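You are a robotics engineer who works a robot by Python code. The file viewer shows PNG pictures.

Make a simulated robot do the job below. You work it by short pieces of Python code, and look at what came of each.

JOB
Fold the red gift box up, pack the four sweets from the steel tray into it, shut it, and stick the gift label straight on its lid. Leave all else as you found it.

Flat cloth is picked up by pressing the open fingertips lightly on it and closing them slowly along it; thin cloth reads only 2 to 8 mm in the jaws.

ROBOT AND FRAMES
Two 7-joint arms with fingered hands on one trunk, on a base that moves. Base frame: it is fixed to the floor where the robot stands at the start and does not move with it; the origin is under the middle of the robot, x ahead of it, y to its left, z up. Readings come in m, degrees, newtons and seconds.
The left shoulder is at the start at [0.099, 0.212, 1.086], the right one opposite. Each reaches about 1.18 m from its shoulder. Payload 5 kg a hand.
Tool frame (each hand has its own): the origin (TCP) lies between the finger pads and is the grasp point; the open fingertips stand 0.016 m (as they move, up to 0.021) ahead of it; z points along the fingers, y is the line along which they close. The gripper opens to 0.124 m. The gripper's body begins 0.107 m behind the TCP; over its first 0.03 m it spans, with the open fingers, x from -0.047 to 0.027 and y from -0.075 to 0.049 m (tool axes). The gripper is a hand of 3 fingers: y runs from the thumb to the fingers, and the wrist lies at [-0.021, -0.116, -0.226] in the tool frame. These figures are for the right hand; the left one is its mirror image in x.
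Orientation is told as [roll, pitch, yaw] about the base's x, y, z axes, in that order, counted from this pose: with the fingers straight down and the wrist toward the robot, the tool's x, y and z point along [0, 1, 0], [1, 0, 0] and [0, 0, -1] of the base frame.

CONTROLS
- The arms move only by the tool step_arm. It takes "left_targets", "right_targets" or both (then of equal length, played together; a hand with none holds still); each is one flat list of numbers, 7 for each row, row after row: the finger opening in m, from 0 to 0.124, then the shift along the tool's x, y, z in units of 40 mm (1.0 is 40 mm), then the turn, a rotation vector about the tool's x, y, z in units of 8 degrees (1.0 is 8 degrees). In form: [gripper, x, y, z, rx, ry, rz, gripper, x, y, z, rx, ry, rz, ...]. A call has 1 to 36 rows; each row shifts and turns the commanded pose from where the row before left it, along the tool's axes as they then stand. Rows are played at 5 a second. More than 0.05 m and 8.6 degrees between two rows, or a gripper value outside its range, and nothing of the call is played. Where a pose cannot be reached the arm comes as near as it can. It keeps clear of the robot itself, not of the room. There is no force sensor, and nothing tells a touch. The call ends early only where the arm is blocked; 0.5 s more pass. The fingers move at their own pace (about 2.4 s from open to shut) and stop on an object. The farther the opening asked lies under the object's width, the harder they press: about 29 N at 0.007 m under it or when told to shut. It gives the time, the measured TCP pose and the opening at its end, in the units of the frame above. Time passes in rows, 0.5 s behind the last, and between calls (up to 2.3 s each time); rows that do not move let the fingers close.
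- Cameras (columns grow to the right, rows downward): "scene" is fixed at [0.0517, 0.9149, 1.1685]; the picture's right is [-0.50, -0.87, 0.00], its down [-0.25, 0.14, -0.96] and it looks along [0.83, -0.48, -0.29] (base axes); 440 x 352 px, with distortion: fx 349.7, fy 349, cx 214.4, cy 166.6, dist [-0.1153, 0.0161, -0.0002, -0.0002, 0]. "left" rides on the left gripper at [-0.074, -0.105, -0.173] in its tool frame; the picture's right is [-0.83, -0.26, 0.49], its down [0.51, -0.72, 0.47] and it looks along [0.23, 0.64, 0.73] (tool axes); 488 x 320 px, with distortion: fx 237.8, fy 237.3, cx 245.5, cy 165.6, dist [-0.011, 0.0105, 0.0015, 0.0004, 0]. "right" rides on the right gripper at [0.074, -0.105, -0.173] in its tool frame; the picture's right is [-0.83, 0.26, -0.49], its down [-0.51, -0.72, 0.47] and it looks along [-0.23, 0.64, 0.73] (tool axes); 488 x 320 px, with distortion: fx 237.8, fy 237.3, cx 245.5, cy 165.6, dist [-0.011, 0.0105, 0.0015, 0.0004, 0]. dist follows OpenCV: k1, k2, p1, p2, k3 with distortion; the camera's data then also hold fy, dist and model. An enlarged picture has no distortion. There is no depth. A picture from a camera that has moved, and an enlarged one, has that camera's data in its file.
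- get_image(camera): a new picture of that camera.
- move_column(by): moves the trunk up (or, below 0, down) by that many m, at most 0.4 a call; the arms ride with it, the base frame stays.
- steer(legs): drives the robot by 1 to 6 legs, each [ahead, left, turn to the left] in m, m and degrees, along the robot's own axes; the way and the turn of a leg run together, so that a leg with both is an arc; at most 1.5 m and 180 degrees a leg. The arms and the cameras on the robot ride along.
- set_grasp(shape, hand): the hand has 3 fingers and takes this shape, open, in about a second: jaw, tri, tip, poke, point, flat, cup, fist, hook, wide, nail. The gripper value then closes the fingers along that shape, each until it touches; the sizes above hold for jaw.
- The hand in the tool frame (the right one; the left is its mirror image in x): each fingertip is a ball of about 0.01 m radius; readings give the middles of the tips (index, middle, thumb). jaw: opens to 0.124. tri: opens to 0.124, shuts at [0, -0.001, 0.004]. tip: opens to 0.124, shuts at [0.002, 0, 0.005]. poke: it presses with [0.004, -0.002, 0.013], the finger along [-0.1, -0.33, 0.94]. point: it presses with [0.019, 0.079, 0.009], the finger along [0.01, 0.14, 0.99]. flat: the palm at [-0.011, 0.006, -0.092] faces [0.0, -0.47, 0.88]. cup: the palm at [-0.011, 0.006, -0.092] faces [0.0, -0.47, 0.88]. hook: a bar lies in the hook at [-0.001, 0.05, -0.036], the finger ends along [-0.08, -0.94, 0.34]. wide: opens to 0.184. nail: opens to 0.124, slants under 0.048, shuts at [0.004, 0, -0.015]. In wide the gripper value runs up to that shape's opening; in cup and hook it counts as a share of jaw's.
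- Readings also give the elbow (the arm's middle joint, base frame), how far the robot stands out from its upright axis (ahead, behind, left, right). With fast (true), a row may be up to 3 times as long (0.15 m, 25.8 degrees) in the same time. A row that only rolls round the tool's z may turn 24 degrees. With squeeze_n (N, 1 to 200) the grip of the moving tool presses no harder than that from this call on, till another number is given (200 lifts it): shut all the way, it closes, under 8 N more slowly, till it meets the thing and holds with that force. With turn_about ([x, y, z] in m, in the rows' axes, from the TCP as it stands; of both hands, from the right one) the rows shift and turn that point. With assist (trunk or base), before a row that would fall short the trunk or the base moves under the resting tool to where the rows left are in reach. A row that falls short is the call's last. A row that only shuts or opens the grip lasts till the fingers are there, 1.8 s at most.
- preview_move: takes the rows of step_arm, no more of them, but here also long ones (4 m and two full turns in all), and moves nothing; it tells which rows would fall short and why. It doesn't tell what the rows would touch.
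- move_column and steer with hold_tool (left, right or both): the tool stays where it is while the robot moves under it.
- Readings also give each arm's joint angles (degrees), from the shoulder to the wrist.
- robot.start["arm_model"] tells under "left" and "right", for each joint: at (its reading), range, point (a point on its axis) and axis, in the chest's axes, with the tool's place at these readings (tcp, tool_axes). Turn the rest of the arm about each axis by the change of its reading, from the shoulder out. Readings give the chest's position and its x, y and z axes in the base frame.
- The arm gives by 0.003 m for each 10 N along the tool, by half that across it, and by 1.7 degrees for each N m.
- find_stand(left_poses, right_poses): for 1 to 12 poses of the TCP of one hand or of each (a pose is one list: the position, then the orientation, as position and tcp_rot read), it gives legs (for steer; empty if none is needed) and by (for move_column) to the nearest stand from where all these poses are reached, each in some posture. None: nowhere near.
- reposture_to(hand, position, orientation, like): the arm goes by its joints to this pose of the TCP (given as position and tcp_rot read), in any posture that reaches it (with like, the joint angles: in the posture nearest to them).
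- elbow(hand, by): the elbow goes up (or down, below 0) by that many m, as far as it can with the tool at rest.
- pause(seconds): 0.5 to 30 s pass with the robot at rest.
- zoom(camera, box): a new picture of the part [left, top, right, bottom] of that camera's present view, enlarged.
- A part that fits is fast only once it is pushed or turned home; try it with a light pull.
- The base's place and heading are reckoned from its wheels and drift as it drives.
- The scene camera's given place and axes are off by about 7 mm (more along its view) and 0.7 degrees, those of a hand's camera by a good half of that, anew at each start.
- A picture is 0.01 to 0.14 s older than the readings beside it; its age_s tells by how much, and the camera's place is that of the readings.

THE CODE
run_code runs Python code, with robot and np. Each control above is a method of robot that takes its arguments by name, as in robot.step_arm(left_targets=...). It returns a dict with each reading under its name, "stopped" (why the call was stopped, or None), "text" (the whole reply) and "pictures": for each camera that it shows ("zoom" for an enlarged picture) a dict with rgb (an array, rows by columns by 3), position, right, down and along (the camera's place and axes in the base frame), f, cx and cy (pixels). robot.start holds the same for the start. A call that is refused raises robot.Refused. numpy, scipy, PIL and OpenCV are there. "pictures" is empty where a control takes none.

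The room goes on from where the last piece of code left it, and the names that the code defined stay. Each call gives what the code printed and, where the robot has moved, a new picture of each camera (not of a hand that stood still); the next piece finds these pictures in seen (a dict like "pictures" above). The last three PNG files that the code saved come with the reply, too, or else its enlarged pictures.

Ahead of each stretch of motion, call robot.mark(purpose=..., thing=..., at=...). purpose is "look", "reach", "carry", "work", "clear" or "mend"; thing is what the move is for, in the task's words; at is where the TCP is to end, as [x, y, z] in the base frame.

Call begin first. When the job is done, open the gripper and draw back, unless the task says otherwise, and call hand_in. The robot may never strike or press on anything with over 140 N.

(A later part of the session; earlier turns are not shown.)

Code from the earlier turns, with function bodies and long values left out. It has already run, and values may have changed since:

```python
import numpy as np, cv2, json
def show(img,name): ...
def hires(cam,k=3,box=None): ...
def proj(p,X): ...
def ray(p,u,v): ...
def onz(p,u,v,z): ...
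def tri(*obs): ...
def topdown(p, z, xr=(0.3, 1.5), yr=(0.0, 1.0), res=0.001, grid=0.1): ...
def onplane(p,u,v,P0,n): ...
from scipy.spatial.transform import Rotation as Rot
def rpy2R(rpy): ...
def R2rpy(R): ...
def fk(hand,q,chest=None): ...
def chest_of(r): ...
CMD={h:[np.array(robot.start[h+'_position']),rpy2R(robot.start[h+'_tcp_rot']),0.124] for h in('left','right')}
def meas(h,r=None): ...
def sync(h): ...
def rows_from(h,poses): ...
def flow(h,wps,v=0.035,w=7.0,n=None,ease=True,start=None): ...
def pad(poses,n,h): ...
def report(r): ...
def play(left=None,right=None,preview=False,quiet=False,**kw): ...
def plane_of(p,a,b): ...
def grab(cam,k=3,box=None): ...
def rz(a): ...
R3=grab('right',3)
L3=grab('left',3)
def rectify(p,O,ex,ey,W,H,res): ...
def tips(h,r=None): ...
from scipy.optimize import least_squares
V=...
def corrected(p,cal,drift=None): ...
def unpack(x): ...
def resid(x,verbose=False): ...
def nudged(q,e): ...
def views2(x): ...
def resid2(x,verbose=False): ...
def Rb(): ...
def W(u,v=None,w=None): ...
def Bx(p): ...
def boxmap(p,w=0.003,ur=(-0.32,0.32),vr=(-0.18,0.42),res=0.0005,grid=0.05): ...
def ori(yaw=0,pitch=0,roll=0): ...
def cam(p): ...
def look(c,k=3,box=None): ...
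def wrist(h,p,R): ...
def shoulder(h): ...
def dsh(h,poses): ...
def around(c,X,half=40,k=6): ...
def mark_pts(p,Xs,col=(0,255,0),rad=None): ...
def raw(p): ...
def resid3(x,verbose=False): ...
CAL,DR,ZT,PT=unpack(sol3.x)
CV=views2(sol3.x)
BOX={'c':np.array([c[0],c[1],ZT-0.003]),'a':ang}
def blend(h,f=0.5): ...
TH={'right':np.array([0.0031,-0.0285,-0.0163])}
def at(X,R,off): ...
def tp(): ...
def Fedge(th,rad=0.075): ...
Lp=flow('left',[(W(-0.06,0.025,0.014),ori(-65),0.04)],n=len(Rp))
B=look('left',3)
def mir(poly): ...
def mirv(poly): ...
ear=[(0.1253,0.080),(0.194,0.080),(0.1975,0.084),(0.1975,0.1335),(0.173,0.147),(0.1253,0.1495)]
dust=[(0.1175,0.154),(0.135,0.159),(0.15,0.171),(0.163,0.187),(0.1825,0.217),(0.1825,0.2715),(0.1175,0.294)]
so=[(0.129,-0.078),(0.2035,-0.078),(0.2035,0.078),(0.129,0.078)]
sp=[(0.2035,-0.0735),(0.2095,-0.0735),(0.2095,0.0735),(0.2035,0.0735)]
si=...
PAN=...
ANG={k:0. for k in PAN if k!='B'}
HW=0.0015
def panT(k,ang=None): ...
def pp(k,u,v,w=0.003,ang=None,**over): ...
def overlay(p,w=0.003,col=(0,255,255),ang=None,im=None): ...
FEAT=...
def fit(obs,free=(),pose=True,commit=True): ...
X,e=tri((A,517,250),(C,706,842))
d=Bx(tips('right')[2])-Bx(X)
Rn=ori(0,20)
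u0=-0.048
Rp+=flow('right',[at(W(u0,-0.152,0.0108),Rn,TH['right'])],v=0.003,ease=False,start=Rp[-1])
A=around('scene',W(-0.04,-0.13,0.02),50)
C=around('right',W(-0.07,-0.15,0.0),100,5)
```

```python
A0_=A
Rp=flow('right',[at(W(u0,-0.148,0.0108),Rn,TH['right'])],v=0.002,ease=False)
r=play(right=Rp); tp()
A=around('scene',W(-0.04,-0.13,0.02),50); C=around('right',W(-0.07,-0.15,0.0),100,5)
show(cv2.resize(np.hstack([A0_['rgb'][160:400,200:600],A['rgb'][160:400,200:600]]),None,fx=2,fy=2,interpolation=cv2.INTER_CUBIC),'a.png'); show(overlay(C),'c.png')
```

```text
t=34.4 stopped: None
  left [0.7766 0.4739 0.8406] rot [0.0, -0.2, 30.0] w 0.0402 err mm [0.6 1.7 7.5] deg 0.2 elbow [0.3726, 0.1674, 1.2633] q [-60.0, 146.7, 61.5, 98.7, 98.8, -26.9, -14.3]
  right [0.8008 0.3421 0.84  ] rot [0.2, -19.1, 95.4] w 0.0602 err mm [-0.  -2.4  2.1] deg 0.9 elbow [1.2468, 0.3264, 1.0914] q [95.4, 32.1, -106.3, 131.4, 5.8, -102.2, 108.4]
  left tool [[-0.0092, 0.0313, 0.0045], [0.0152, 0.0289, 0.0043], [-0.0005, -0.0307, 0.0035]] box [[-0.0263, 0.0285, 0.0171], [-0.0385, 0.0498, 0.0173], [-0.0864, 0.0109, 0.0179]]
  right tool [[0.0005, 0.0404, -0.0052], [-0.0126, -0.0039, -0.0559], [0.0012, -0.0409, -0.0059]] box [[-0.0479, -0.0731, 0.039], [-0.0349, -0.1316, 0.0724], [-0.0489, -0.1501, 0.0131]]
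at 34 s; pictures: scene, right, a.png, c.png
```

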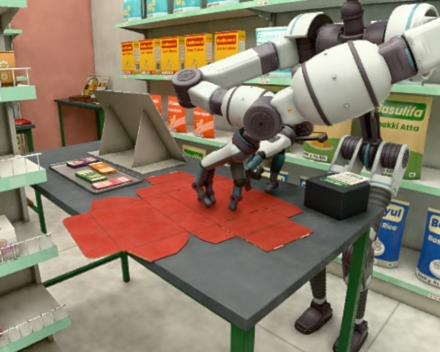

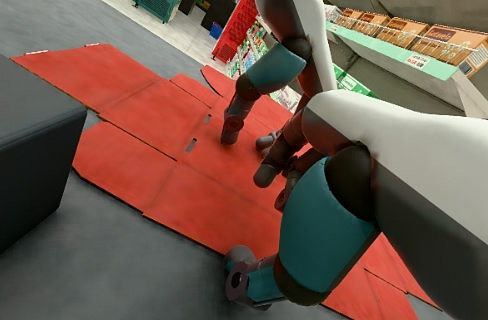

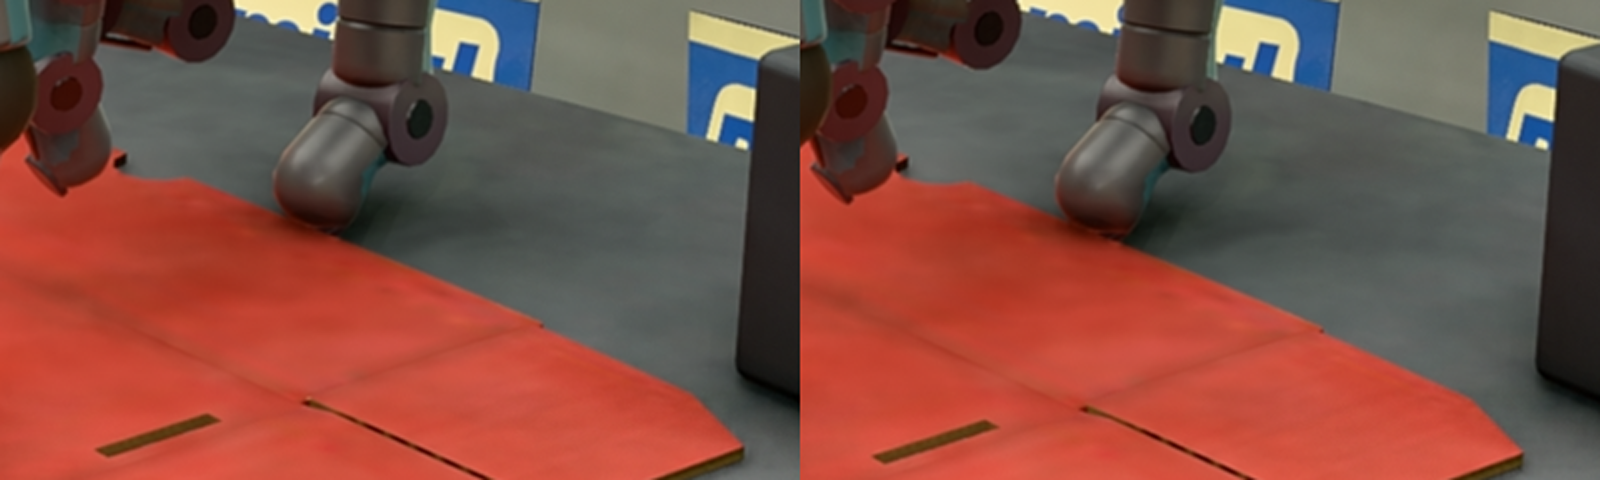

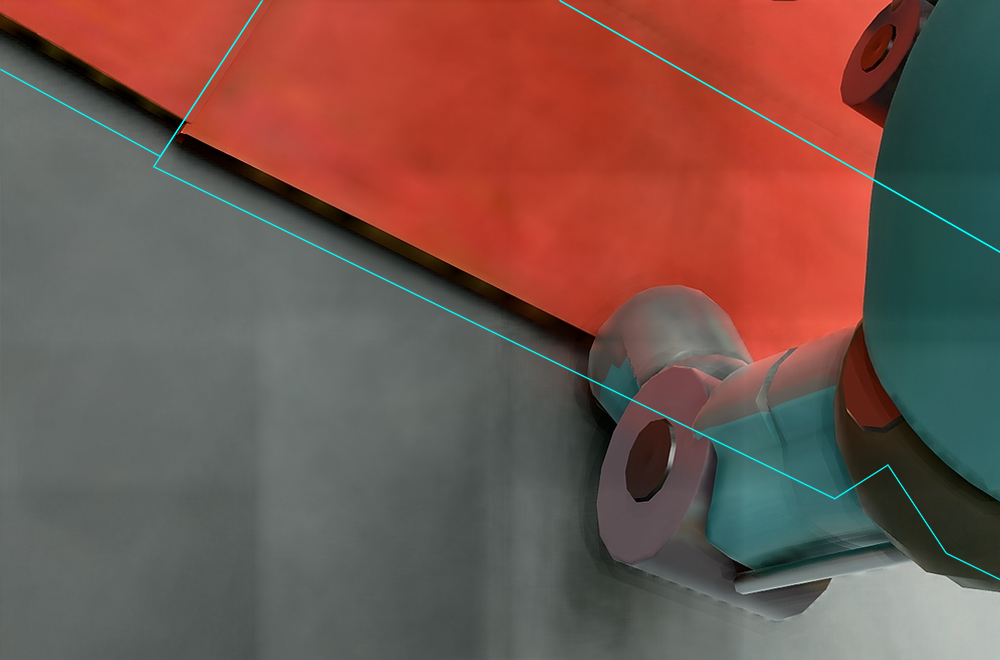

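```python
A0_=A
robot.mark(purpose='work',thing='red gift box front wall',at=list(map(float,at(W(u0,-0.1435,0.026),Rn,TH['right'])[0])))
Rp=flow('right',[at(W(u0,-0.1475,0.014),Rn,TH['right']),at(W(u0,-0.1435,0.026),Rn,TH['right'])],v=0.002,ease=False)
r=play(right=Rp); tp()
A=around('scene',W(-0.04,-0.13,0.02),50); C=around('right',W(-0.07,-0.15,0.0),100,5)
show(cv2.resize(np.hstack([A0_['rgb'][160:400,200:600],A['rgb'][160:400,200:600]]),None,fx=2,fy=2,interpolation=cv2.INTER_CUBIC),'a.png'); show(overlay(C),'c.png')
```

```text
t=36.5 stopped: None
  left [0.7777 0.4731 0.839 ] rot [0.0, -0.3, 30.0] w 0.0375 err mm [1.7 0.9 5.9] deg 0.3 elbow [0.3726, 0.1674, 1.2633] q [-60.2, 146.7, 61.4, 98.8, 98.6, -26.6, -14.2]
  right [0.8006 0.3473 0.8508] rot [0.0, -19.5, 95.5] w 0.0602 err mm [ 0.2 -1.7 -2.3] deg 0.5 elbow [1.2445, 0.3294, 1.102] q [96.5, 32.2, -105.8, 131.7, 6.8, -102.5, 108.0]
  left tool [[-0.0075, 0.0277, 0.0041], [0.0152, 0.0289, 0.0043], [0.0001, -0.0239, 0.0019]] box [[-0.0293, 0.0277, 0.0159], [-0.0375, 0.0489, 0.0157], [-0.0794, 0.0133, 0.0179]]
  right tool [[0.0005, 0.0404, -0.0052], [-0.0126, -0.0039, -0.0559], [0.0012, -0.0409, -0.0059]] box [[-0.0477, -0.068, 0.0501], [-0.0347, -0.1267, 0.0831], [-0.0486, -0.1449, 0.0236]]
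at 37 s; pictures: scene, right, a.png, c.png
```

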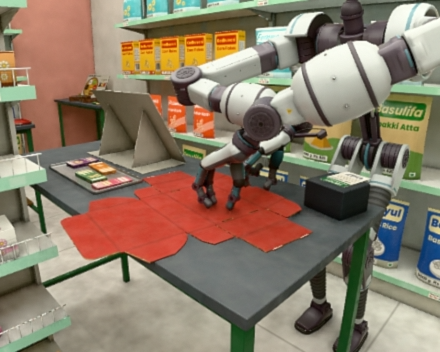

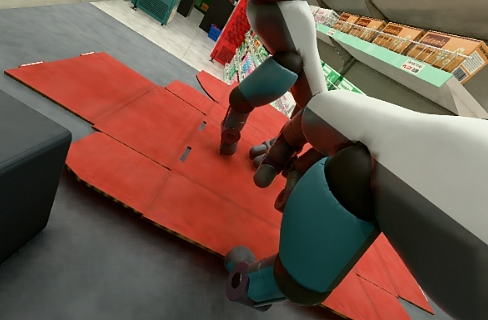

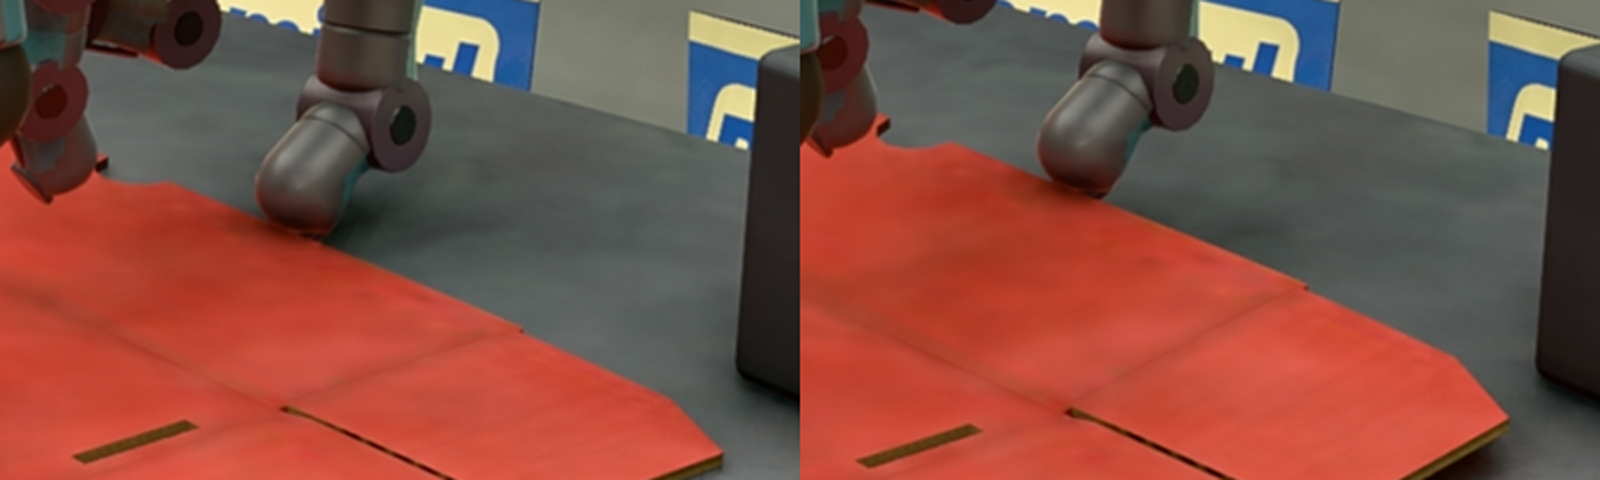

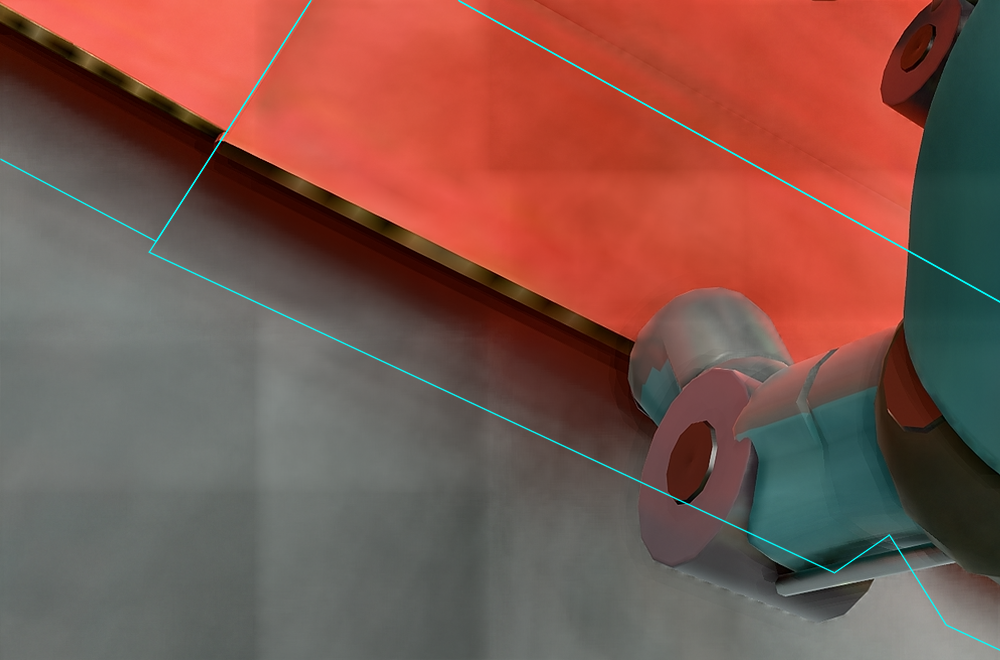

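```python
C=look('right',3); B=look('left',3,[200,0,488,320]); A=around('scene',W(-0.1,-0.02,0.02),110,4)
show(overlay(A),'a.png'); show(overlay(B),'b.png'); show(overlay(C),'c.png')
```

```text
at 37 s; pictures: a.png, b.png, c.png
```

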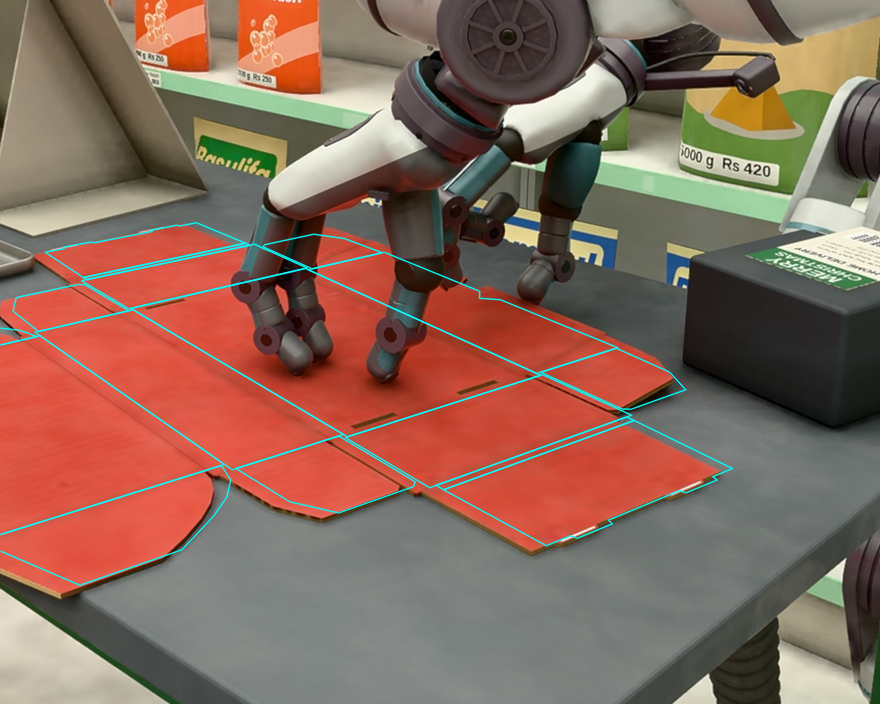

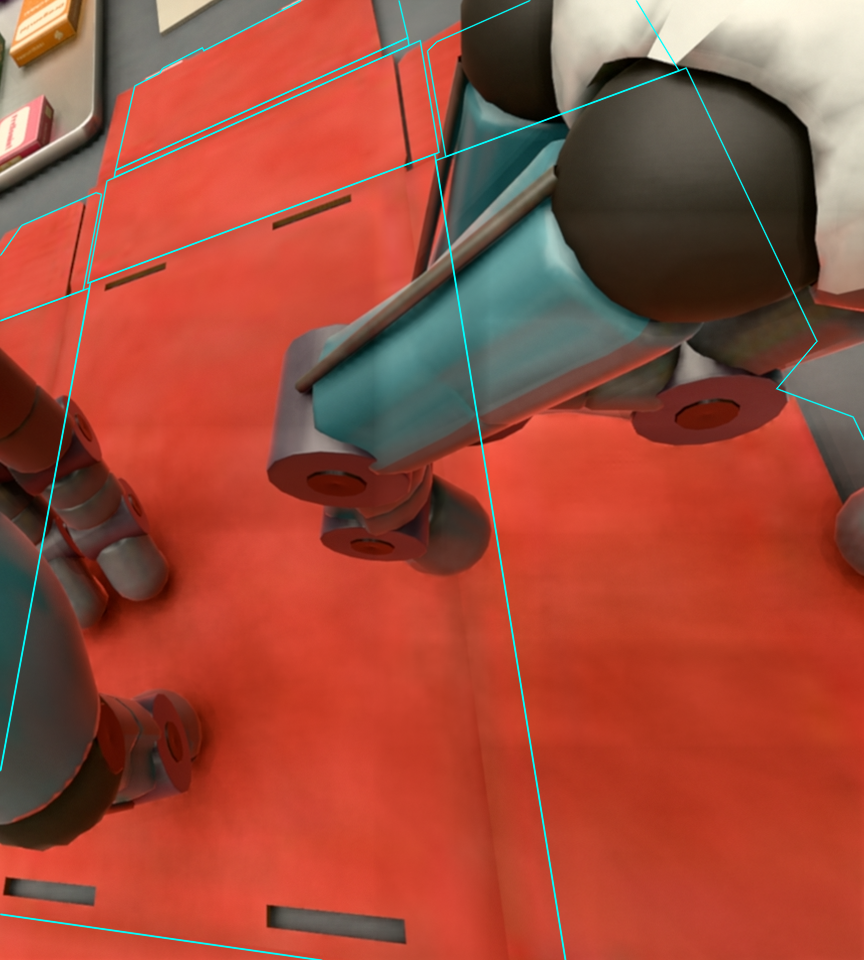

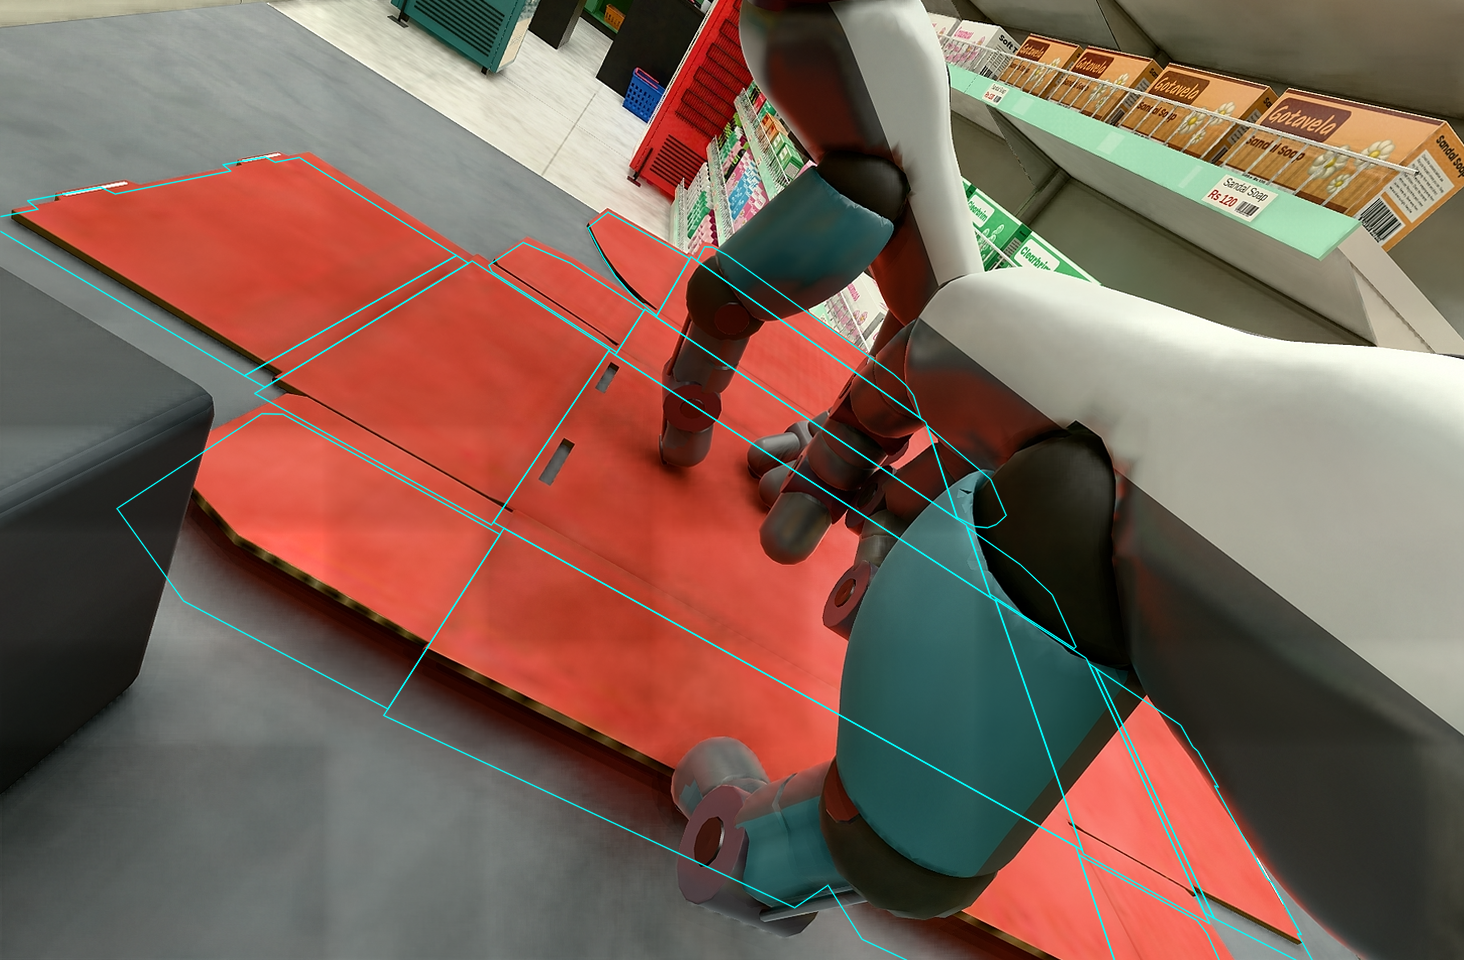

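```python
fit([(C,'sLB',608,377),(C,'sLF',557,461),(C,'FL',425,647),(C,'ILF',14,214),(C,'ILB',308,153),(C,'IRF',1301,941),(B,'sRB',135,276),(B,'sRF',312,213),(B,'sLB',50,891),(B,'sLF',336,924),
 (A,'sLB',374,420),(A,'sLF',477,387),(A,'ILB',530,551),(A,'DLc',63,594),(A,'eFL',675,377)],free=['F'])
tp(); print(pp('F',u0,-0.1514,0.0015), Bx(CMD['right'][0]+CMD['right'][1]@TH['right']))
```

```text
box [0.8363 0.4665 0.8191] 5.96 moved(box frame) mm [ 0.1 10.7  0. ] {'F': np.float64(9.4)}
 res [1.2 1.2 1.4 0.9 1.1 0.4 0.6 1.3 0.9 0.6 1.  1.1 2.2 2.6 2.1] nudge mm [array([ 0.7, -0.3,  0.3]), array([-0.2,  0.5,  0.3]), array([-0.1, -0. , -0. ])]
  left tool [[-0.0075, 0.0277, 0.0041], [0.0152, 0.0289, 0.0043], [0.0001, -0.0239, 0.0019]] box [[-0.0292, 0.0171, 0.0159], [-0.0374, 0.0383, 0.0157], [-0.0794, 0.003, 0.0179]]
  right tool [[0.0005, 0.0404, -0.0052], [-0.0126, -0.0039, -0.0559], [0.0012, -0.0409, -0.0059]] box [[-0.0481, -0.0785, 0.0501], [-0.0354, -0.1373, 0.0831], [-0.0494, -0.1553, 0.0236]]
[-0.048  -0.1504  0.0138] [-0.0488 -0.154   0.026 ]
at 37 s; pictures: none, as the robot has not moved
```

```python
def intool(view,tool,u,v,x):
    p,R=tool; X=onplane(view,u,v,p+R[:,0]*x,R[:,0]); return np.round((X-p)@R,4)
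tl4=V['L4'][0]['tool']; tr4=V['R4'][0]['tool']; tl3=L3['tool']; tr3=R3['tool']
print('left jaw 0.04')
for n,uv,x in [('MCP',(283,335),0.02),('PIP',(235,463),0.030),('DIP',(266,544),0.028),('tip',(312,569),0.0155),('tMCP',(500,445),0.005),('tIP',(462,537),0.012),('ttip',(452,582),0),('tbase',(490,315),0.0),('palm top',(440,200),0.012),('palm low',(400,335),0.03),('collar',(540,200),0.021),('wristhub',(632,77),0.06),('cam',(925,125),-0.074)]:
    print(n,intool(CV['S4'],tl4,*uv,x))
print('left open')
for n,uv,x in [('MCP',(953,312),0.02),('PIP',(893,468),0.030),('DIP',(878,585),0.028),('tip',(865,637),0.0155),('tMCP',(1065,412),0.0),('tIP',(1107,520),0.012),('ttip',(1092,585),0)]:
    print(n,intool(CV['SF'],tl3,*uv,x))
print('right idx open')
for n,uv,x in [('MCP',(190,255),0.012),('PIP',(172,379),0.024),('DIP',(151,447),0.021),('tip',(125,483),0.009),('tbase',(305,205),0.0),('tMCP',(310,335),0.0),('tIP',(342,414),0.012)]:
    print(n,intool(CV['SF'],tr3,*uv,x))
print('right nail .035')
for n,uv,x in [('PIP',(1079,148),0.02),('DIP',(1136,236),0.017),('mDIP',(1392,104),0.0),('mPIP',(1190,115),-0.002)]:
    print(n,intool(CV['L4'],tr4,*uv,x))
```

```text
left jaw 0.04
MCP [ 0.02    0.0404 -0.0959]
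PIP [ 0.03    0.0577 -0.0409]
DIP [ 0.028   0.0439 -0.0072]
tip [0.0155 0.0291 0.0052]
tMCP [ 0.005  -0.0514 -0.0602]
tIP [ 0.012  -0.039  -0.0212]
ttip [ 0.     -0.0289  0.0044]
tbase [ 0.     -0.043  -0.1112]
palm top [ 0.012  -0.0261 -0.1575]
palm low [ 0.03   -0.0191 -0.1066]
collar [ 0.021  -0.0725 -0.164 ]
wristhub [ 0.06   -0.1229 -0.2182]
cam [-0.074  -0.1879 -0.189 ]
left open
MCP [ 0.02    0.0469 -0.0986]
PIP [ 0.03    0.0813 -0.0509]
DIP [ 0.028   0.0808 -0.0131]
tip [0.0155 0.0696 0.0069]
tMCP [-0.    -0.046 -0.062]
tIP [ 0.012  -0.061  -0.0235]
ttip [-0.     -0.0745  0.0029]
right idx open
MCP [ 0.012   0.0346 -0.0976]
PIP [ 0.024   0.0564 -0.044 ]
DIP [ 0.021   0.0664 -0.0142]
tip [0.009  0.0716 0.0024]
tbase [ 0.     -0.0516 -0.1212]
tMCP [ 0.     -0.0568 -0.0606]
tIP [ 0.012  -0.0683 -0.0227]
right nail .035
PIP [ 0.02    0.0623 -0.0501]
DIP [ 0.017   0.0471 -0.0238]
mDIP [ 0.      0.0051 -0.0394]
mPIP [-0.002   0.0396 -0.0391]
at 37 s; pictures: none, as the robot has not moved
```

```python
def twolink(A,B,l1,l2,sgn):
    d=B-A; L=np.linalg.norm(d); L=min(L,l1+l2-1e-6); a=(l1*l1-l2*l2+L*L)/(2*L); h=np.sqrt(max(l1*l1-a*a,0)); e=d/np.linalg.norm(d)
    n=np.array([0,e[2],-e[1]]); n/=np.linalg.norm(n); return A+a*e+sgn*h*n
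def tipsof(shape,g):
    y=g/2+0.0095
    if shape=='jaw': return np.array([0.0085,y,0.0045]),np.array([-0.016,y,0.0045]),np.array([0,-y-0.0005,0.003]),np.interp(g,[0,0.04,0.124],[50,45,28]),np.interp(g,[0,0.04,0.124],[30,21,-8])
    z=np.interp(g,[0,0.04,0.048,0.06,0.08,0.124],[-0.015,-0.015,-0.013,-0.006,0.003,0.003]) if shape=='nail' else 0.004
    a=np.interp(g,[0,0.045,0.06,0.08,0.124],[72,70,50,38,28]) if shape=='nail' else np.interp(g,[0,0.04,0.124],[50,45,28])
    b=np.interp(g,[0,0.045,0.06,0.08,0.124],[75,73,45,10,-8]) if shape=='nail' else np.interp(g,[0,0.04,0.124],[30,21,-8])
    return np.array([0.003,y,z]),None,np.array([0.002,-y-0.0005,z-0.001]),a,b
SHAPE={'left':'jaw','right':'nail'}
def hand_spheres(h,g,shape=None):
    shape=shape or SHAPE[h]; ti,tm,tt,a,b=tipsof(shape,g); S=[]
    def seg(n,A,B,r0,r1,k):
        for s in np.linspace(0,1,k): S.append((n,A+(B-A)*s,r0+(r1-r0)*s))
    a=np.radians(a); b=np.radians(b)
    for n,t,x in(('idx',ti,0.012),('mid',tm,-0.02)):
        M=np.array([x,0.038,-0.097])
        if t is None: P=np.array([-0.016,0.045,-0.04]); D=np.array([-0.013,0.007,-0.04]); t=np.array([-0.013,-0.004,-0.056])
        else: D=t+0.02*np.array([0,np.sin(a),-np.cos(a)]); P=twolink(M,D,0.058,0.037,1)
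        seg(n+'1',M,P,0.013,0.013,6); seg(n+'2',P,D,0.012,0.011,5); seg(n+'3',D,t,0.010,0.010,3); S[-1]=(n+'tip',t,0.010)
    I=tt+0.029*np.array([0,-np.sin(b),-np.cos(b)]); B0=np.array([0,-0.045,-0.115]); M=twolink(B0,I,0.054,0.041,-1)
    seg('th1',B0,M,0.018,0.016,5); seg('th2',M,I,0.012,0.012,5); seg('th3',I,tt,0.0105,0.0105,4); S[-1]=('thtip',tt,0.0105)
    for x in(-0.018,0.012): seg('palm',np.array([x-0.006,-0.06,-0.15]),np.array([x,0.025,-0.104]),0.025,0.017,7)
    S.append(('collar',np.array([-0.021,-0.08,-0.175]),0.04)); S.append(('wrist',np.array([-0.021,-0.116,-0.226]),0.058))
    seg('cam',np.array([0.0,-0.09,-0.175]),np.array([0.078,-0.113,-0.183]),0.01,0.01,5); S[-1]=('cam',np.array([0.078,-0.113,-0.183]),0.024)
    names=[s[0] for s in S]; P=np.array([s[1] for s in S]); rr=np.array([s[2] for s in S])
    if h=='left': P=P*[-1,1,1]
    return names,P,rr
def hs(h,pose,shape=None):
    n,P,rr=hand_spheres(h,pose[2] if len(pose)>2 and pose[2] is not None else CMD[h][2],shape); return n,pose[0]+P@pose[1].T,rr
def hh(pl,pr):
    n1,P1,r1=hs('left',pl); n2,P2,r2=hs('right',pr); D=np.linalg.norm(P1[:,None]-P2[None],axis=2)-r1[:,None]-r2[None]
    i,j=np.unravel_index(D.argmin(),D.shape); return round(D.min()*1000),n1[i],n2[j]
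def polydist(Q,poly):
    poly=np.array(poly); A=poly; Bq=np.roll(poly,-1,0); d=Bq-A
    t=np.clip(((Q[:,None,:2]-A)*d).sum(-1)/(d*d).sum(-1),0,1); e=np.linalg.norm(Q[:,None,:2]-(A+t[...,None]*d),axis=-1).min(1)
    ins=np.array([cv2.pointPolygonTest((poly*1e4).astype(np.float32),(float(q[0]*1e4),float(q[1]*1e4)),False)>0 for q in Q]); e[ins]=0
    return np.hypot(e,Q[:,2])
SG1,SG2,SB2,SB1=PT['sg1'],PT['sg2'],PT['sb2'],PT['sb1']
def quad_dist(P,O,e1,e2,poly=None):
    l1,l2=np.linalg.norm(e1),np.linalg.norm(e2); a=e1/l1; b=e2-(e2@a)*a; b/=np.linalg.norm(b); n=np.cross(a,b)
    Q=(P-O)@np.array([a,b,n]).T; return polydist(Q,poly or [(0,0),(l1,0),(l1+e2@a,e2@b),(e2@a,e2@b)])
HOLD_C=np.array([0.633,0.210,0.819]); HOLD_H=np.array([0.062,0.062,0.077]); HOLD_R=Rot.from_euler('z',2.5,degrees=True).as_matrix()
def env(P,rr):
    out={}
    out['sign']=quad_dist(P,SG1,SG2-SG1,SB2-SG1)-rr
    q=np.abs((P-HOLD_C)@HOLD_R)-HOLD_H; out['holder']=np.linalg.norm(np.maximum(q,0),axis=1)-rr
    t=(P[:,:2]-[0.57,0.125])@np.array([-0.258,0.966]); s=(P[:,:2]-[0.57,0.125])@np.array([0.966,0.258])
    on=(t>-0.05)&(t<0.565)&(s>-0.03); out['table']=np.where(on,P[:,2]-BOX['c'][2]-rr,1)
    out['rack']=np.hypot(np.maximum(0.53-s,0),np.maximum(0.57-t,0))*0+np.hypot(np.maximum(0.66-s,0),np.maximum(0.57-t,0))-rr
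    return out
def clear(h,pose,ang=None,lim=12,shape=None,skip=()):
    n,P,rr=hs(h,pose,shape); out={}
    for k,d in env(P,rr).items():
        if d.min()*1000<lim*(3 if k in('sign','rack','holder') else 1): out[k]=(round(d.min()*1000),n[d.argmin()])
    Pb=Bx(P); a=dict(ANG); a.update(ang or {})
    for k in PAN:
        if k in skip: continue
        T=panT(k,a); Q=(Pb-T[:3,3])@T[:3,:3]-[0,0,0.0015]
        if np.abs(Q[:,2]).min()>0.07: continue
        d=polydist(Q,PAN[k][3])-0.0015-rr
        if d.min()*1000<lim: out[k]=(round(d.min()*1000),n[d.argmin()])
    return out
def drawhand(p,im,h,pose,col=(0,255,0),shape=None):
    n,P,rr=hs(h,pose,shape)
    for X,r_ in zip(P,rr):
        d=(X-p['position'])@p['along']
        if d>0.05: uv=proj(p,X); cv2.circle(im,(int(uv[0]),int(uv[1])),int(r_*p['f']/d),col,1,cv2.LINE_AA)
    return im
im=overlay(A); drawhand(A,im,'left',meas('left')+(0.04,)); drawhand(A,im,'right',meas('right')+(0.06,),(255,255,0)); show(im,'a.png')
for pit in(20,10,0):
  for t in(30,40,50,60,70,80):
    Rq=ori(0,pit); ps=at(W(pp('F',-0.049,-0.1514,0.0015,F=t)+[0,-0.004,0.011]),Rq,TH['right'])+(0.06,)
    print(pit,t,hh(meas('left')+(0.04,),ps),clear('right',ps,{'F':t}))
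```

```text
20 30 (21, 'palm', 'idx1') {'F': (0, 'thtip')}
20 40 (12, 'palm', 'idx1') {'F': (0, 'thtip')}
20 50 (4, 'palm', 'idx1') {'F': (0, 'thtip')}
20 60 (-4, 'palm', 'idx1') {'F': (0, 'thtip')}
20 70 (-11, 'palm', 'idx2') {'F': (0, 'thtip')}
20 80 (-21, 'palm', 'idx2') {'F': (0, 'thtip')}
10 30 (17, 'palm', 'idx1') {'F': (0, 'thtip')}
10 40 (6, 'palm', 'idx1') {'F': (0, 'thtip')}
10 50 (-6, 'palm', 'idx1') {'F': (0, 'thtip')}
10 60 (-17, 'palm', 'idx1') {'F': (0, 'thtip')}
10 70 (-24, 'palm', 'idx1') {'F': (0, 'thtip')}
10 80 (-24, 'palm', 'idx2') {'F': (0, 'thtip')}
0 30 (21, 'palm', 'idx1') {'F': (0, 'thtip')}
0 40 (9, 'palm', 'idx1') {'F': (0, 'thtip')}
0 50 (-4, 'palm', 'idx1') {'F': (0, 'thtip')}
0 60 (-17, 'palm', 'idx1') {'F': (0, 'thtip')}
0 70 (-29, 'palm', 'idx1') {'F': (0, 'thtip')}
0 80 (-22, 'palm', 'idx1') {'F': (0, 'thtip')}
at 37 s; pictures: a.png
```

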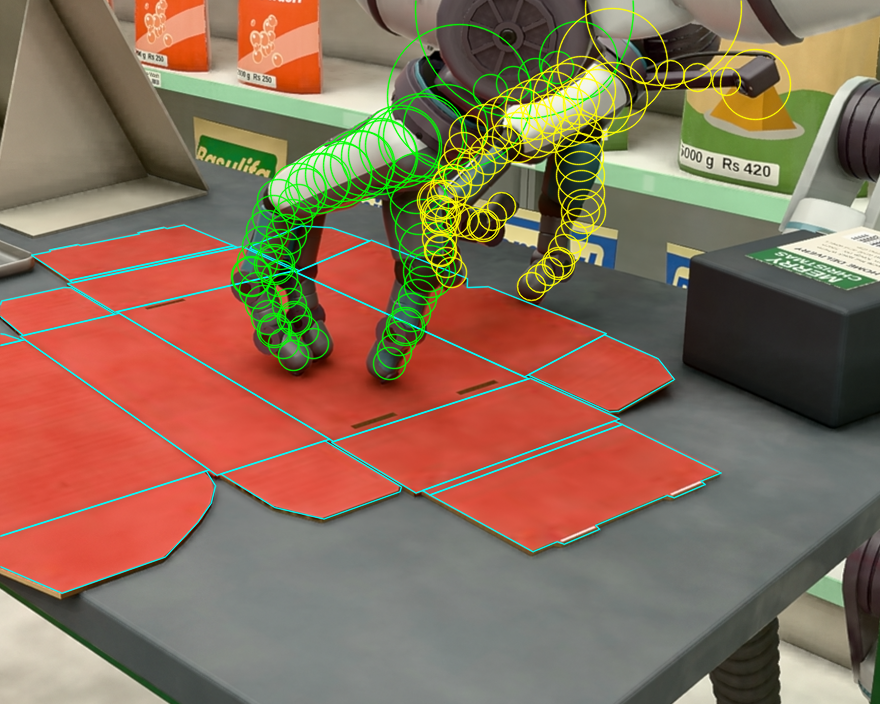

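```python
for yaw,pit,rol in((-25,20,0),(-25,20,15),(-35,25,15),(-25,30,0)):
  for t in(50,70,90,110):
    Rq=ori(yaw,pit,rol); ps=at(W(pp('F',-0.049,-0.1514,0.0015,F=t)+[0,-0.004,0.011]),Rq,TH['right'])+(0.06,)
    print(yaw,pit,rol,t,hh(meas('left')+(0.04,),ps),clear('right',ps,{'F':t}),dsh('right',[ps]))
```

```text
-25 20 0 50 (29, 'palm', 'idx1') {'F': (0, 'thtip')} [0.479]
-25 20 0 70 (14, 'palm', 'idx2') {'F': (0, 'thtip')} [0.49]
-25 20 0 90 (-6, 'palm', 'idx2') {'F': (0, 'thtip')} [0.507]
-25 20 0 110 (-20, 'idx1', 'idx3') {'F': (0, 'thtip')} [0.528]
-25 20 15 50 (43, 'palm', 'idx2') {'F': (0, 'thtip')} [0.446]
-25 20 15 70 (23, 'palm', 'idx2') {'F': (0, 'thtip')} [0.456]
-25 20 15 90 (4, 'palm', 'idx3') {'F': (0, 'thtip')} [0.473]
-25 20 15 110 (-15, 'idx1', 'idxtip') {'F': (0, 'thtip')} [0.494]
-35 25 15 50 (59, 'cam', 'palm') {'F': (1, 'thtip')} [0.47]
-35 25 15 70 (41, 'palm', 'idx3') {'F': (1, 'thtip')} [0.479]
-35 25 15 90 (19, 'palm', 'idxtip') {'F': (1, 'thtip')} [0.495]
-35 25 15 110 (0, 'idx1', 'idxtip') {'F': (1, 'thtip')} [0.515]
-25 30 0 50 (32, 'cam', 'palm') {'F': (0, 'thtip')} [0.481]
-25 30 0 70 (21, 'palm', 'idx2') {'F': (0, 'thtip')} [0.49]
-25 30 0 90 (2, 'palm', 'idxtip') {'F': (0, 'thtip')} [0.506]
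-25 30 0 110 (-18, 'palm', 'idxtip') {'F': (0, 'thtip')} [0.525]
at 37 s; pictures: none, as the robot has not moved
```

```python
wp=[]
for t in(15,22,30,40,50,60,70,80,90,100):
    s=np.clip((t-25)/60,0,1); Rq=ori(-40*s,20+5*s,15*s)
    off=np.array([0,np.interp(t,[10,40,90],[-0.0036,-0.0036,-0.004]),np.interp(t,[10,40,70,100],[0.012,0.0105,0.009,0.008])])
    wp.append(at(W(pp('F',-0.049,-0.1514,0.0015,F=t)+off),Rq,TH['right'])+(0.06,))
print([hh(meas('left')+(0.04,),p) for p in wp[-3:]])
Rp=flow('right',wp,v=0.009,w=4)
play(right=Rp,preview=True)
robot.mark(purpose='work',thing='red gift box front wall',at=list(map(float,wp[-1][0])))
r=play(right=Rp); tp(); ANG['F']=100
A=around('scene',W(-0.05,-0.05,0.04),110,4); C=look('right',2)
show(overlay(A),'a.png'); show(overlay(C),'c.png')
```

```text
[(31, 'palm', 'idxtip'), (24, 'cam', 'palm'), (15, 'cam', 'palm')]
16 rows; every row is in reach
right fingertips at the last pose, as now bent (base frame): [[0.844, 0.452, 0.934], [0.826, 0.389, 0.957], [0.795, 0.395, 0.902]]
t=40.2 stopped: None
  left [0.7772 0.473  0.8393] rot [-0.1, -0.2, 30.0] w 0.0391 err mm [1.2 0.8 6.2] deg 0.2 elbow [0.3711, 0.1645, 1.2609] q [-59.7, 146.6, 61.5, 99.0, 98.7, -26.9, -14.1]
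  right [0.8203 0.4257 0.9135] rot [16.2, -24.2, 49.0] w 0.0602 err mm [0.3 0.3 0.2] deg 0.3 elbow [1.1091, 0.3774, 1.2784] q [122.5, 16.2, -122.6, 120.8, 44.1, -114.2, 162.9]
  left tool [[-0.0077, 0.0268, 0.0044], [0.0152, 0.0289, 0.0043], [0.0, -0.0279, 0.0031]] box [[-0.0305, 0.0165, 0.0159], [-0.0379, 0.0383, 0.0159], [-0.0836, 0.0013, 0.017]]
  right tool [[0.0012, 0.0388, -0.0059], [-0.0126, -0.0039, -0.0559], [0.0012, -0.0409, -0.0059]] box [[0.0043, -0.0168, 0.1158], [-0.0189, -0.0756, 0.1385], [-0.0489, -0.0664, 0.0831]]
at 40 s; pictures: scene, right, a.png, c.png
```

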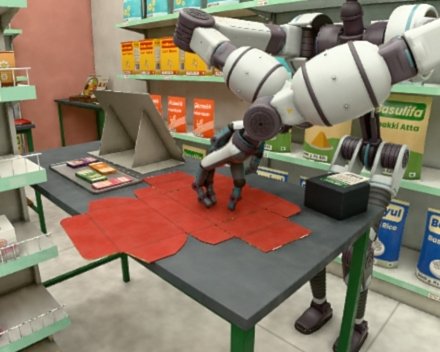

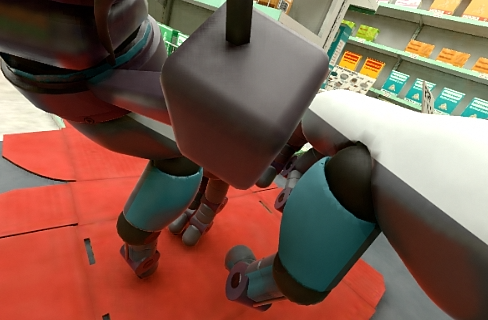

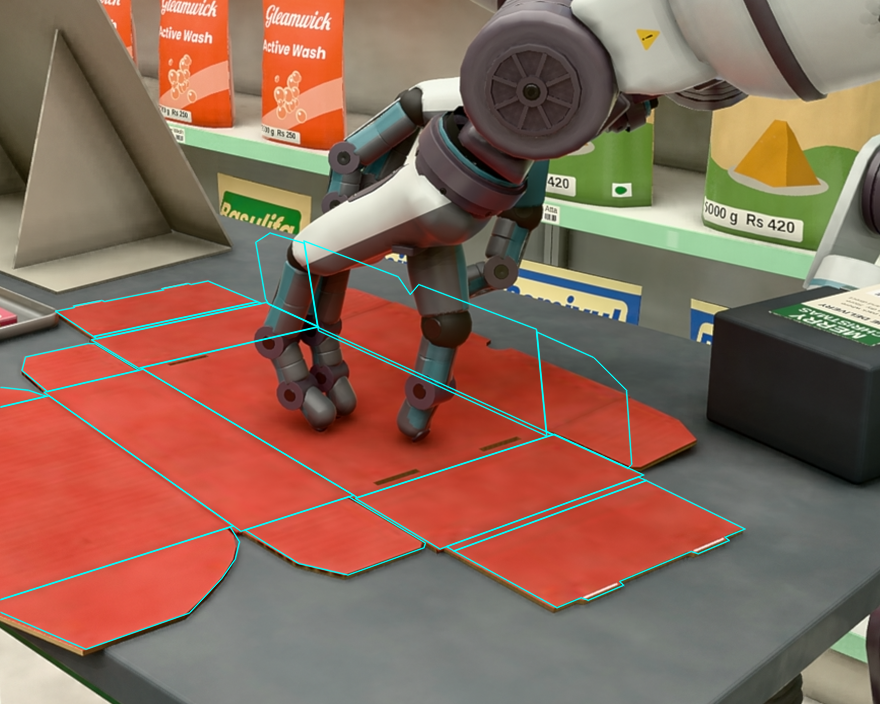

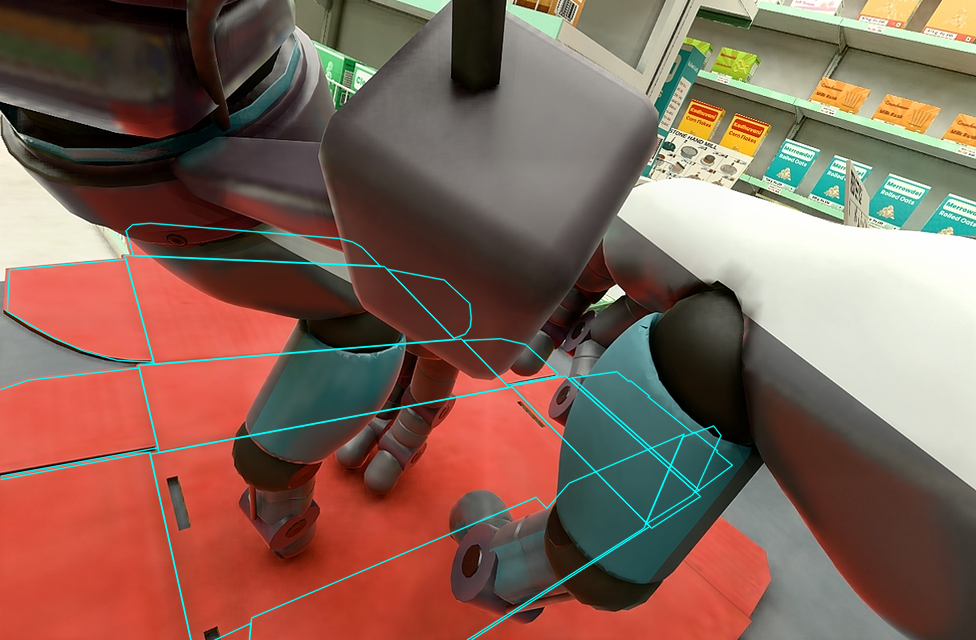

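```python
A=around('scene',W(-0.14,-0.09,0.0),70,6); B=look('left',3,[200,0,488,320])
ANG['F']=3
show(overlay(A),'a.png'); show(overlay(B),'b.png')
```

```text
at 40 s; pictures: a.png, b.png
```

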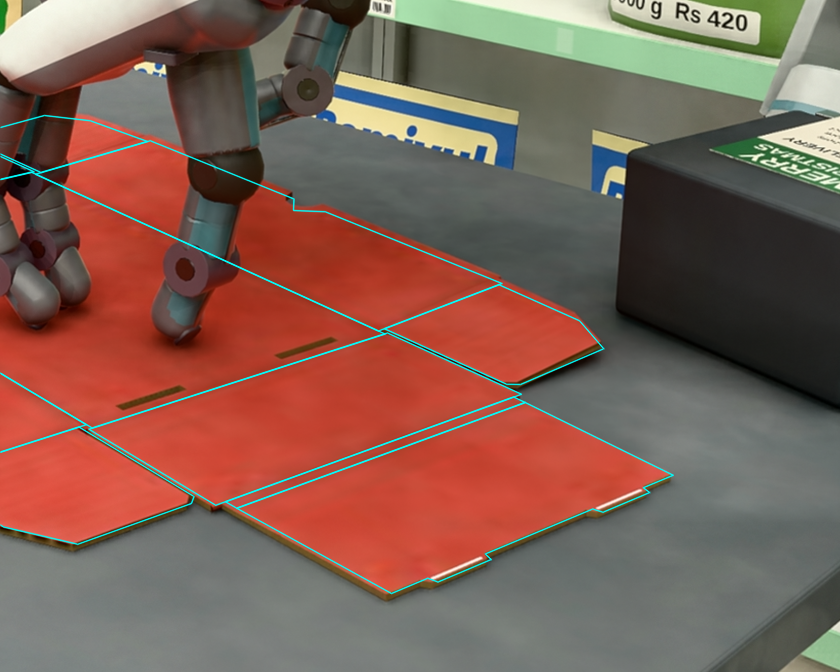

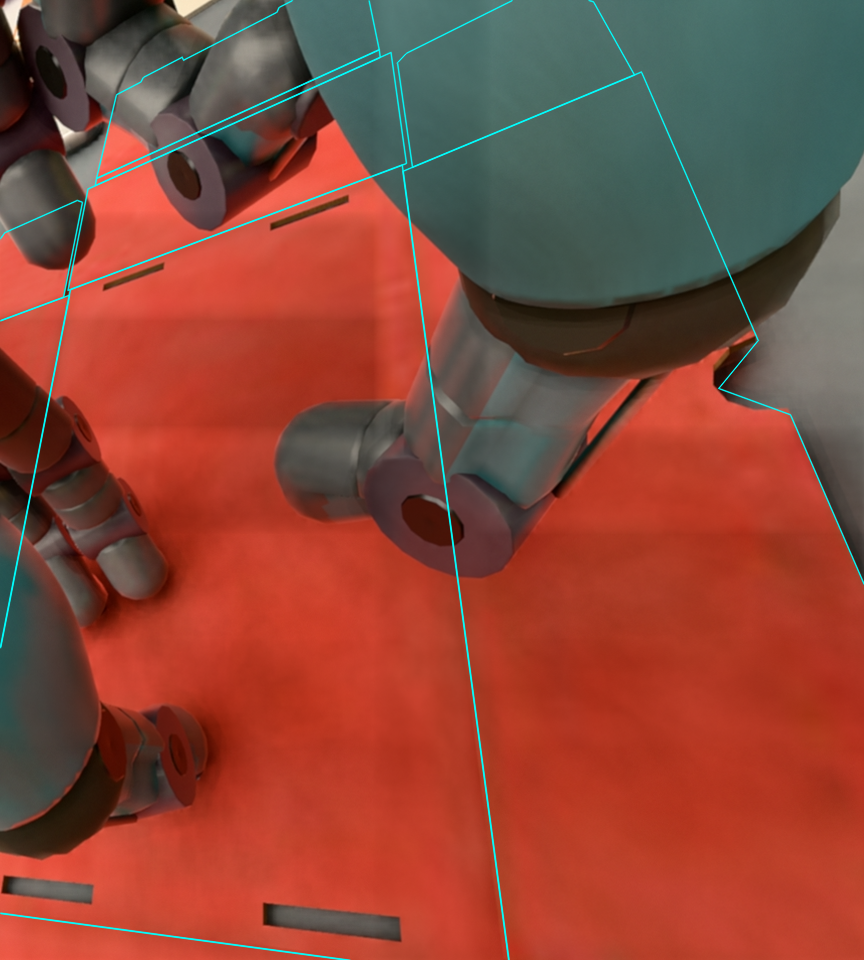

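```python
fit([(B,'sRB',133,277),(B,'sRF',310,213),(B,'sLB',47,890),(B,'sLF',332,922),(B,'nL',790,412),
 (A,'sLB',151,397),(A,'sLF',306,348),(A,'ILB',386,595),(A,'ILF',671,476),(A,'FL',500,275),(A,'nR',292,191),(A,'eFL',602,345)],free=['F','FL'])
```

```text
box [0.836  0.4673 0.8191] 5.77 moved(box frame) mm [-0.2  0.9  0. ] {'F': np.float64(5.8), 'FL': np.float64(-0.8)}
 res [1.2 0.1 1.1 1.9 1.4 0.9 0.9 1.2 1.2 0.9 0.8 0.5] nudge mm [array([-0. ,  0.6,  0.7]), array([ 0. , -0.2, -0.2])]
at 40 s; pictures: none, as the robot has not moved
```

```python
ANG['FL']=0
TH['right']=np.array([0.0031,-0.0281,-0.0164])
def pocket(theta,alpha,pre=0.002,deep=0.0):
    """ball centre relative to the edge middle, in (inward-horizontal, up); nail slope alpha (down +)"""
    t=np.radians(theta); a=np.radians(alpha); n=np.array([-np.cos(t),np.sin(t)]); m=np.array([np.sin(t),np.cos(t)])
    nt=0.0117*np.array([np.cos(a),-np.sin(a)])+0.0098*np.array([-np.sin(a),-np.cos(a)])
    mc=max(-0.0015-nt@m,-0.0119); ex=max(abs(mc)-0.0015,0); nc=np.sqrt(max(0.0104**2-ex**2,0))-pre-deep
    return nc*n+mc*m
def Fpath(u,yaw,roll,ths):
    out=[]
    for t in ths:
        pit=np.interp(t,[10,45,120],[15,35,35]); d=pocket(t,15-pit,0.0025,np.interp(t,[50,75],[0,0.012]))
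        s=np.clip((t-55)/50,0,1)
        out.append(at(W(pp('F',u,-0.1514,0.0015,F=t)+[0,d[0],d[1]]),ori(-15+(yaw+15)*s,pit,roll*s),TH['right'])+(0.035,))
    return out
LH=meas('left')+(0.04,)
for u in(-0.048,-0.025):
  for yaw,roll in((-15,0),(-15,20),(-30,15),(-30,30),(-40,30)):
    ps=Fpath(u,yaw,roll,(60,90,105,120)); print(u,yaw,roll,[hh(LH,p) for p in ps],clear('right',ps[-1],{'F':120}))
for t in(6,15,30,45,60,75): pit=np.interp(t,[10,45,120],[15,35,35]); print(t,pocket(t,15-pit,0))
```

```text
-0.048 -15 0 [(34, 'palm', 'idx1'), (5, 'palm', 'idx1'), (-8, 'palm', 'idx2'), (-20, 'palm', 'idx2')] {'F': (0, 'thtip')}
-0.048 -15 20 [(35, 'palm', 'idx1'), (18, 'palm', 'idx2'), (8, 'palm', 'idx2'), (-5, 'palm', 'idx2')] {'F': (-1, 'thtip')}
-0.048 -30 15 [(36, 'palm', 'idx1'), (25, 'palm', 'idx2'), (18, 'palm', 'idx2'), (7, 'palm', 'idx2')] {'F': (0, 'thtip')}
-0.048 -30 30 [(37, 'palm', 'idx1'), (33, 'palm', 'idx2'), (31, 'palm', 'idx2'), (17, 'idx1', 'idx2')] {'F': (0, 'thtip')}
-0.048 -40 30 [(38, 'palm', 'idx1'), (40, 'palm', 'idx2'), (41, 'palm', 'idx2'), (27, 'idx1', 'idx2')] {'F': (0, 'thtip')}
-0.025 -15 0 [(44, 'palm', 'idx1'), (17, 'palm', 'idx2'), (4, 'palm', 'idx2'), (-7, 'palm', 'idx2')] {'F': (0, 'thtip')}
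-0.025 -15 20 [(46, 'palm', 'idx1'), (29, 'palm', 'idx2'), (20, 'idx1', 'idx2'), (7, 'idx1', 'idx2')] {'F': (-1, 'thtip')}
-0.025 -30 15 [(46, 'palm', 'idx1'), (36, 'palm', 'idx2'), (31, 'idx1', 'idx2'), (19, 'idx1', 'idx2')] {'F': (0, 'thtip')}
-0.025 -30 30 [(48, 'palm', 'idx1'), (45, 'idx1', 'idx2'), (42, 'idx1', 'idx3'), (28, 'idx1', 'idxtip')] {'F': (0, 'thtip')}
-0.025 -40 30 [(49, 'palm', 'idx1'), (52, 'idx1', 'idx2'), (38, 'cam', 'cam'), (24, 'cam', 'cam')] {'F': (0, 'thtip')}
6 [-0.008   0.0079]
15 [-0.0086  0.0067]
30 [-0.0099  0.0036]
45 [-0.0114  0.0001]
60 [-0.0115 -0.0027]
75 [-0.0115 -0.0031]
at 40 s; pictures: none, as the robot has not moved
```

```python
u0=-0.04; Rn=ori(-15,13)
robot.mark(purpose='mend',thing='red gift box front wall',at=list(map(float,at(W(u0,-0.158,0.015),Rn,TH['right'])[0])))
Rp=flow('right',[at(W(u0,-0.145,0.062),ori(-22,18,4),TH['right'])+(0.04,),at(W(u0,-0.175,0.028),Rn,TH['right'])+(0.035,0.02),at(W(u0,-0.171,0.0148),Rn,TH['right'])+(0.035,0.008)],v=0.025)
Rp+=flow('right',[at(W(u0,-0.159,0.0148),Rn,TH['right'])],v=0.005,ease=False,start=Rp[-1])
print(dsh('right',Rp))
r=play(right=Rp); tp()
C=around('right',W(-0.06,-0.15,0.01),100,4); A=around('scene',W(-0.04,-0.13,0.02),50)
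show(overlay(A),'a.png'); show(overlay(C),'c.png')
```

```text
[0.505 0.484 0.467 0.454 0.448 0.445 0.448 0.452 0.455 0.458 0.46  0.463]
t=43.1 stopped: None
  left [0.7772 0.4729 0.8394] rot [0.0, -0.3, 30.0] w 0.0391 err mm [1.2 0.7 6.3] deg 0.3 elbow [0.3718, 0.1665, 1.2625] q [-60.3, 146.7, 61.4, 98.7, 98.7, -26.6, -14.3]
  right [0.8215 0.3357 0.8237] rot [-0.2, -12.9, 80.6] w 0.0358 err mm [ 1.3  0.4 -0.6] deg 0.3 elbow [1.1264, 0.3752, 1.2578] q [119.4, 17.9, -129.1, 128.5, 35.2, -98.6, 144.1]
  left tool [[-0.0077, 0.0268, 0.0044], [0.0152, 0.0289, 0.0043], [0.0, -0.0279, 0.0031]] box [[-0.0303, 0.0154, 0.016], [-0.0378, 0.0372, 0.0161], [-0.0833, 0.0, 0.017]]
  right tool [[0.0042, 0.028, -0.0135], [-0.0126, -0.0039, -0.0559], [0.0025, -0.0293, -0.0162]] box [[-0.0254, -0.105, 0.024], [-0.0199, -0.1485, 0.0582], [-0.0385, -0.1599, 0.0138]]
at 43 s; pictures: scene, right, a.png, c.png
```

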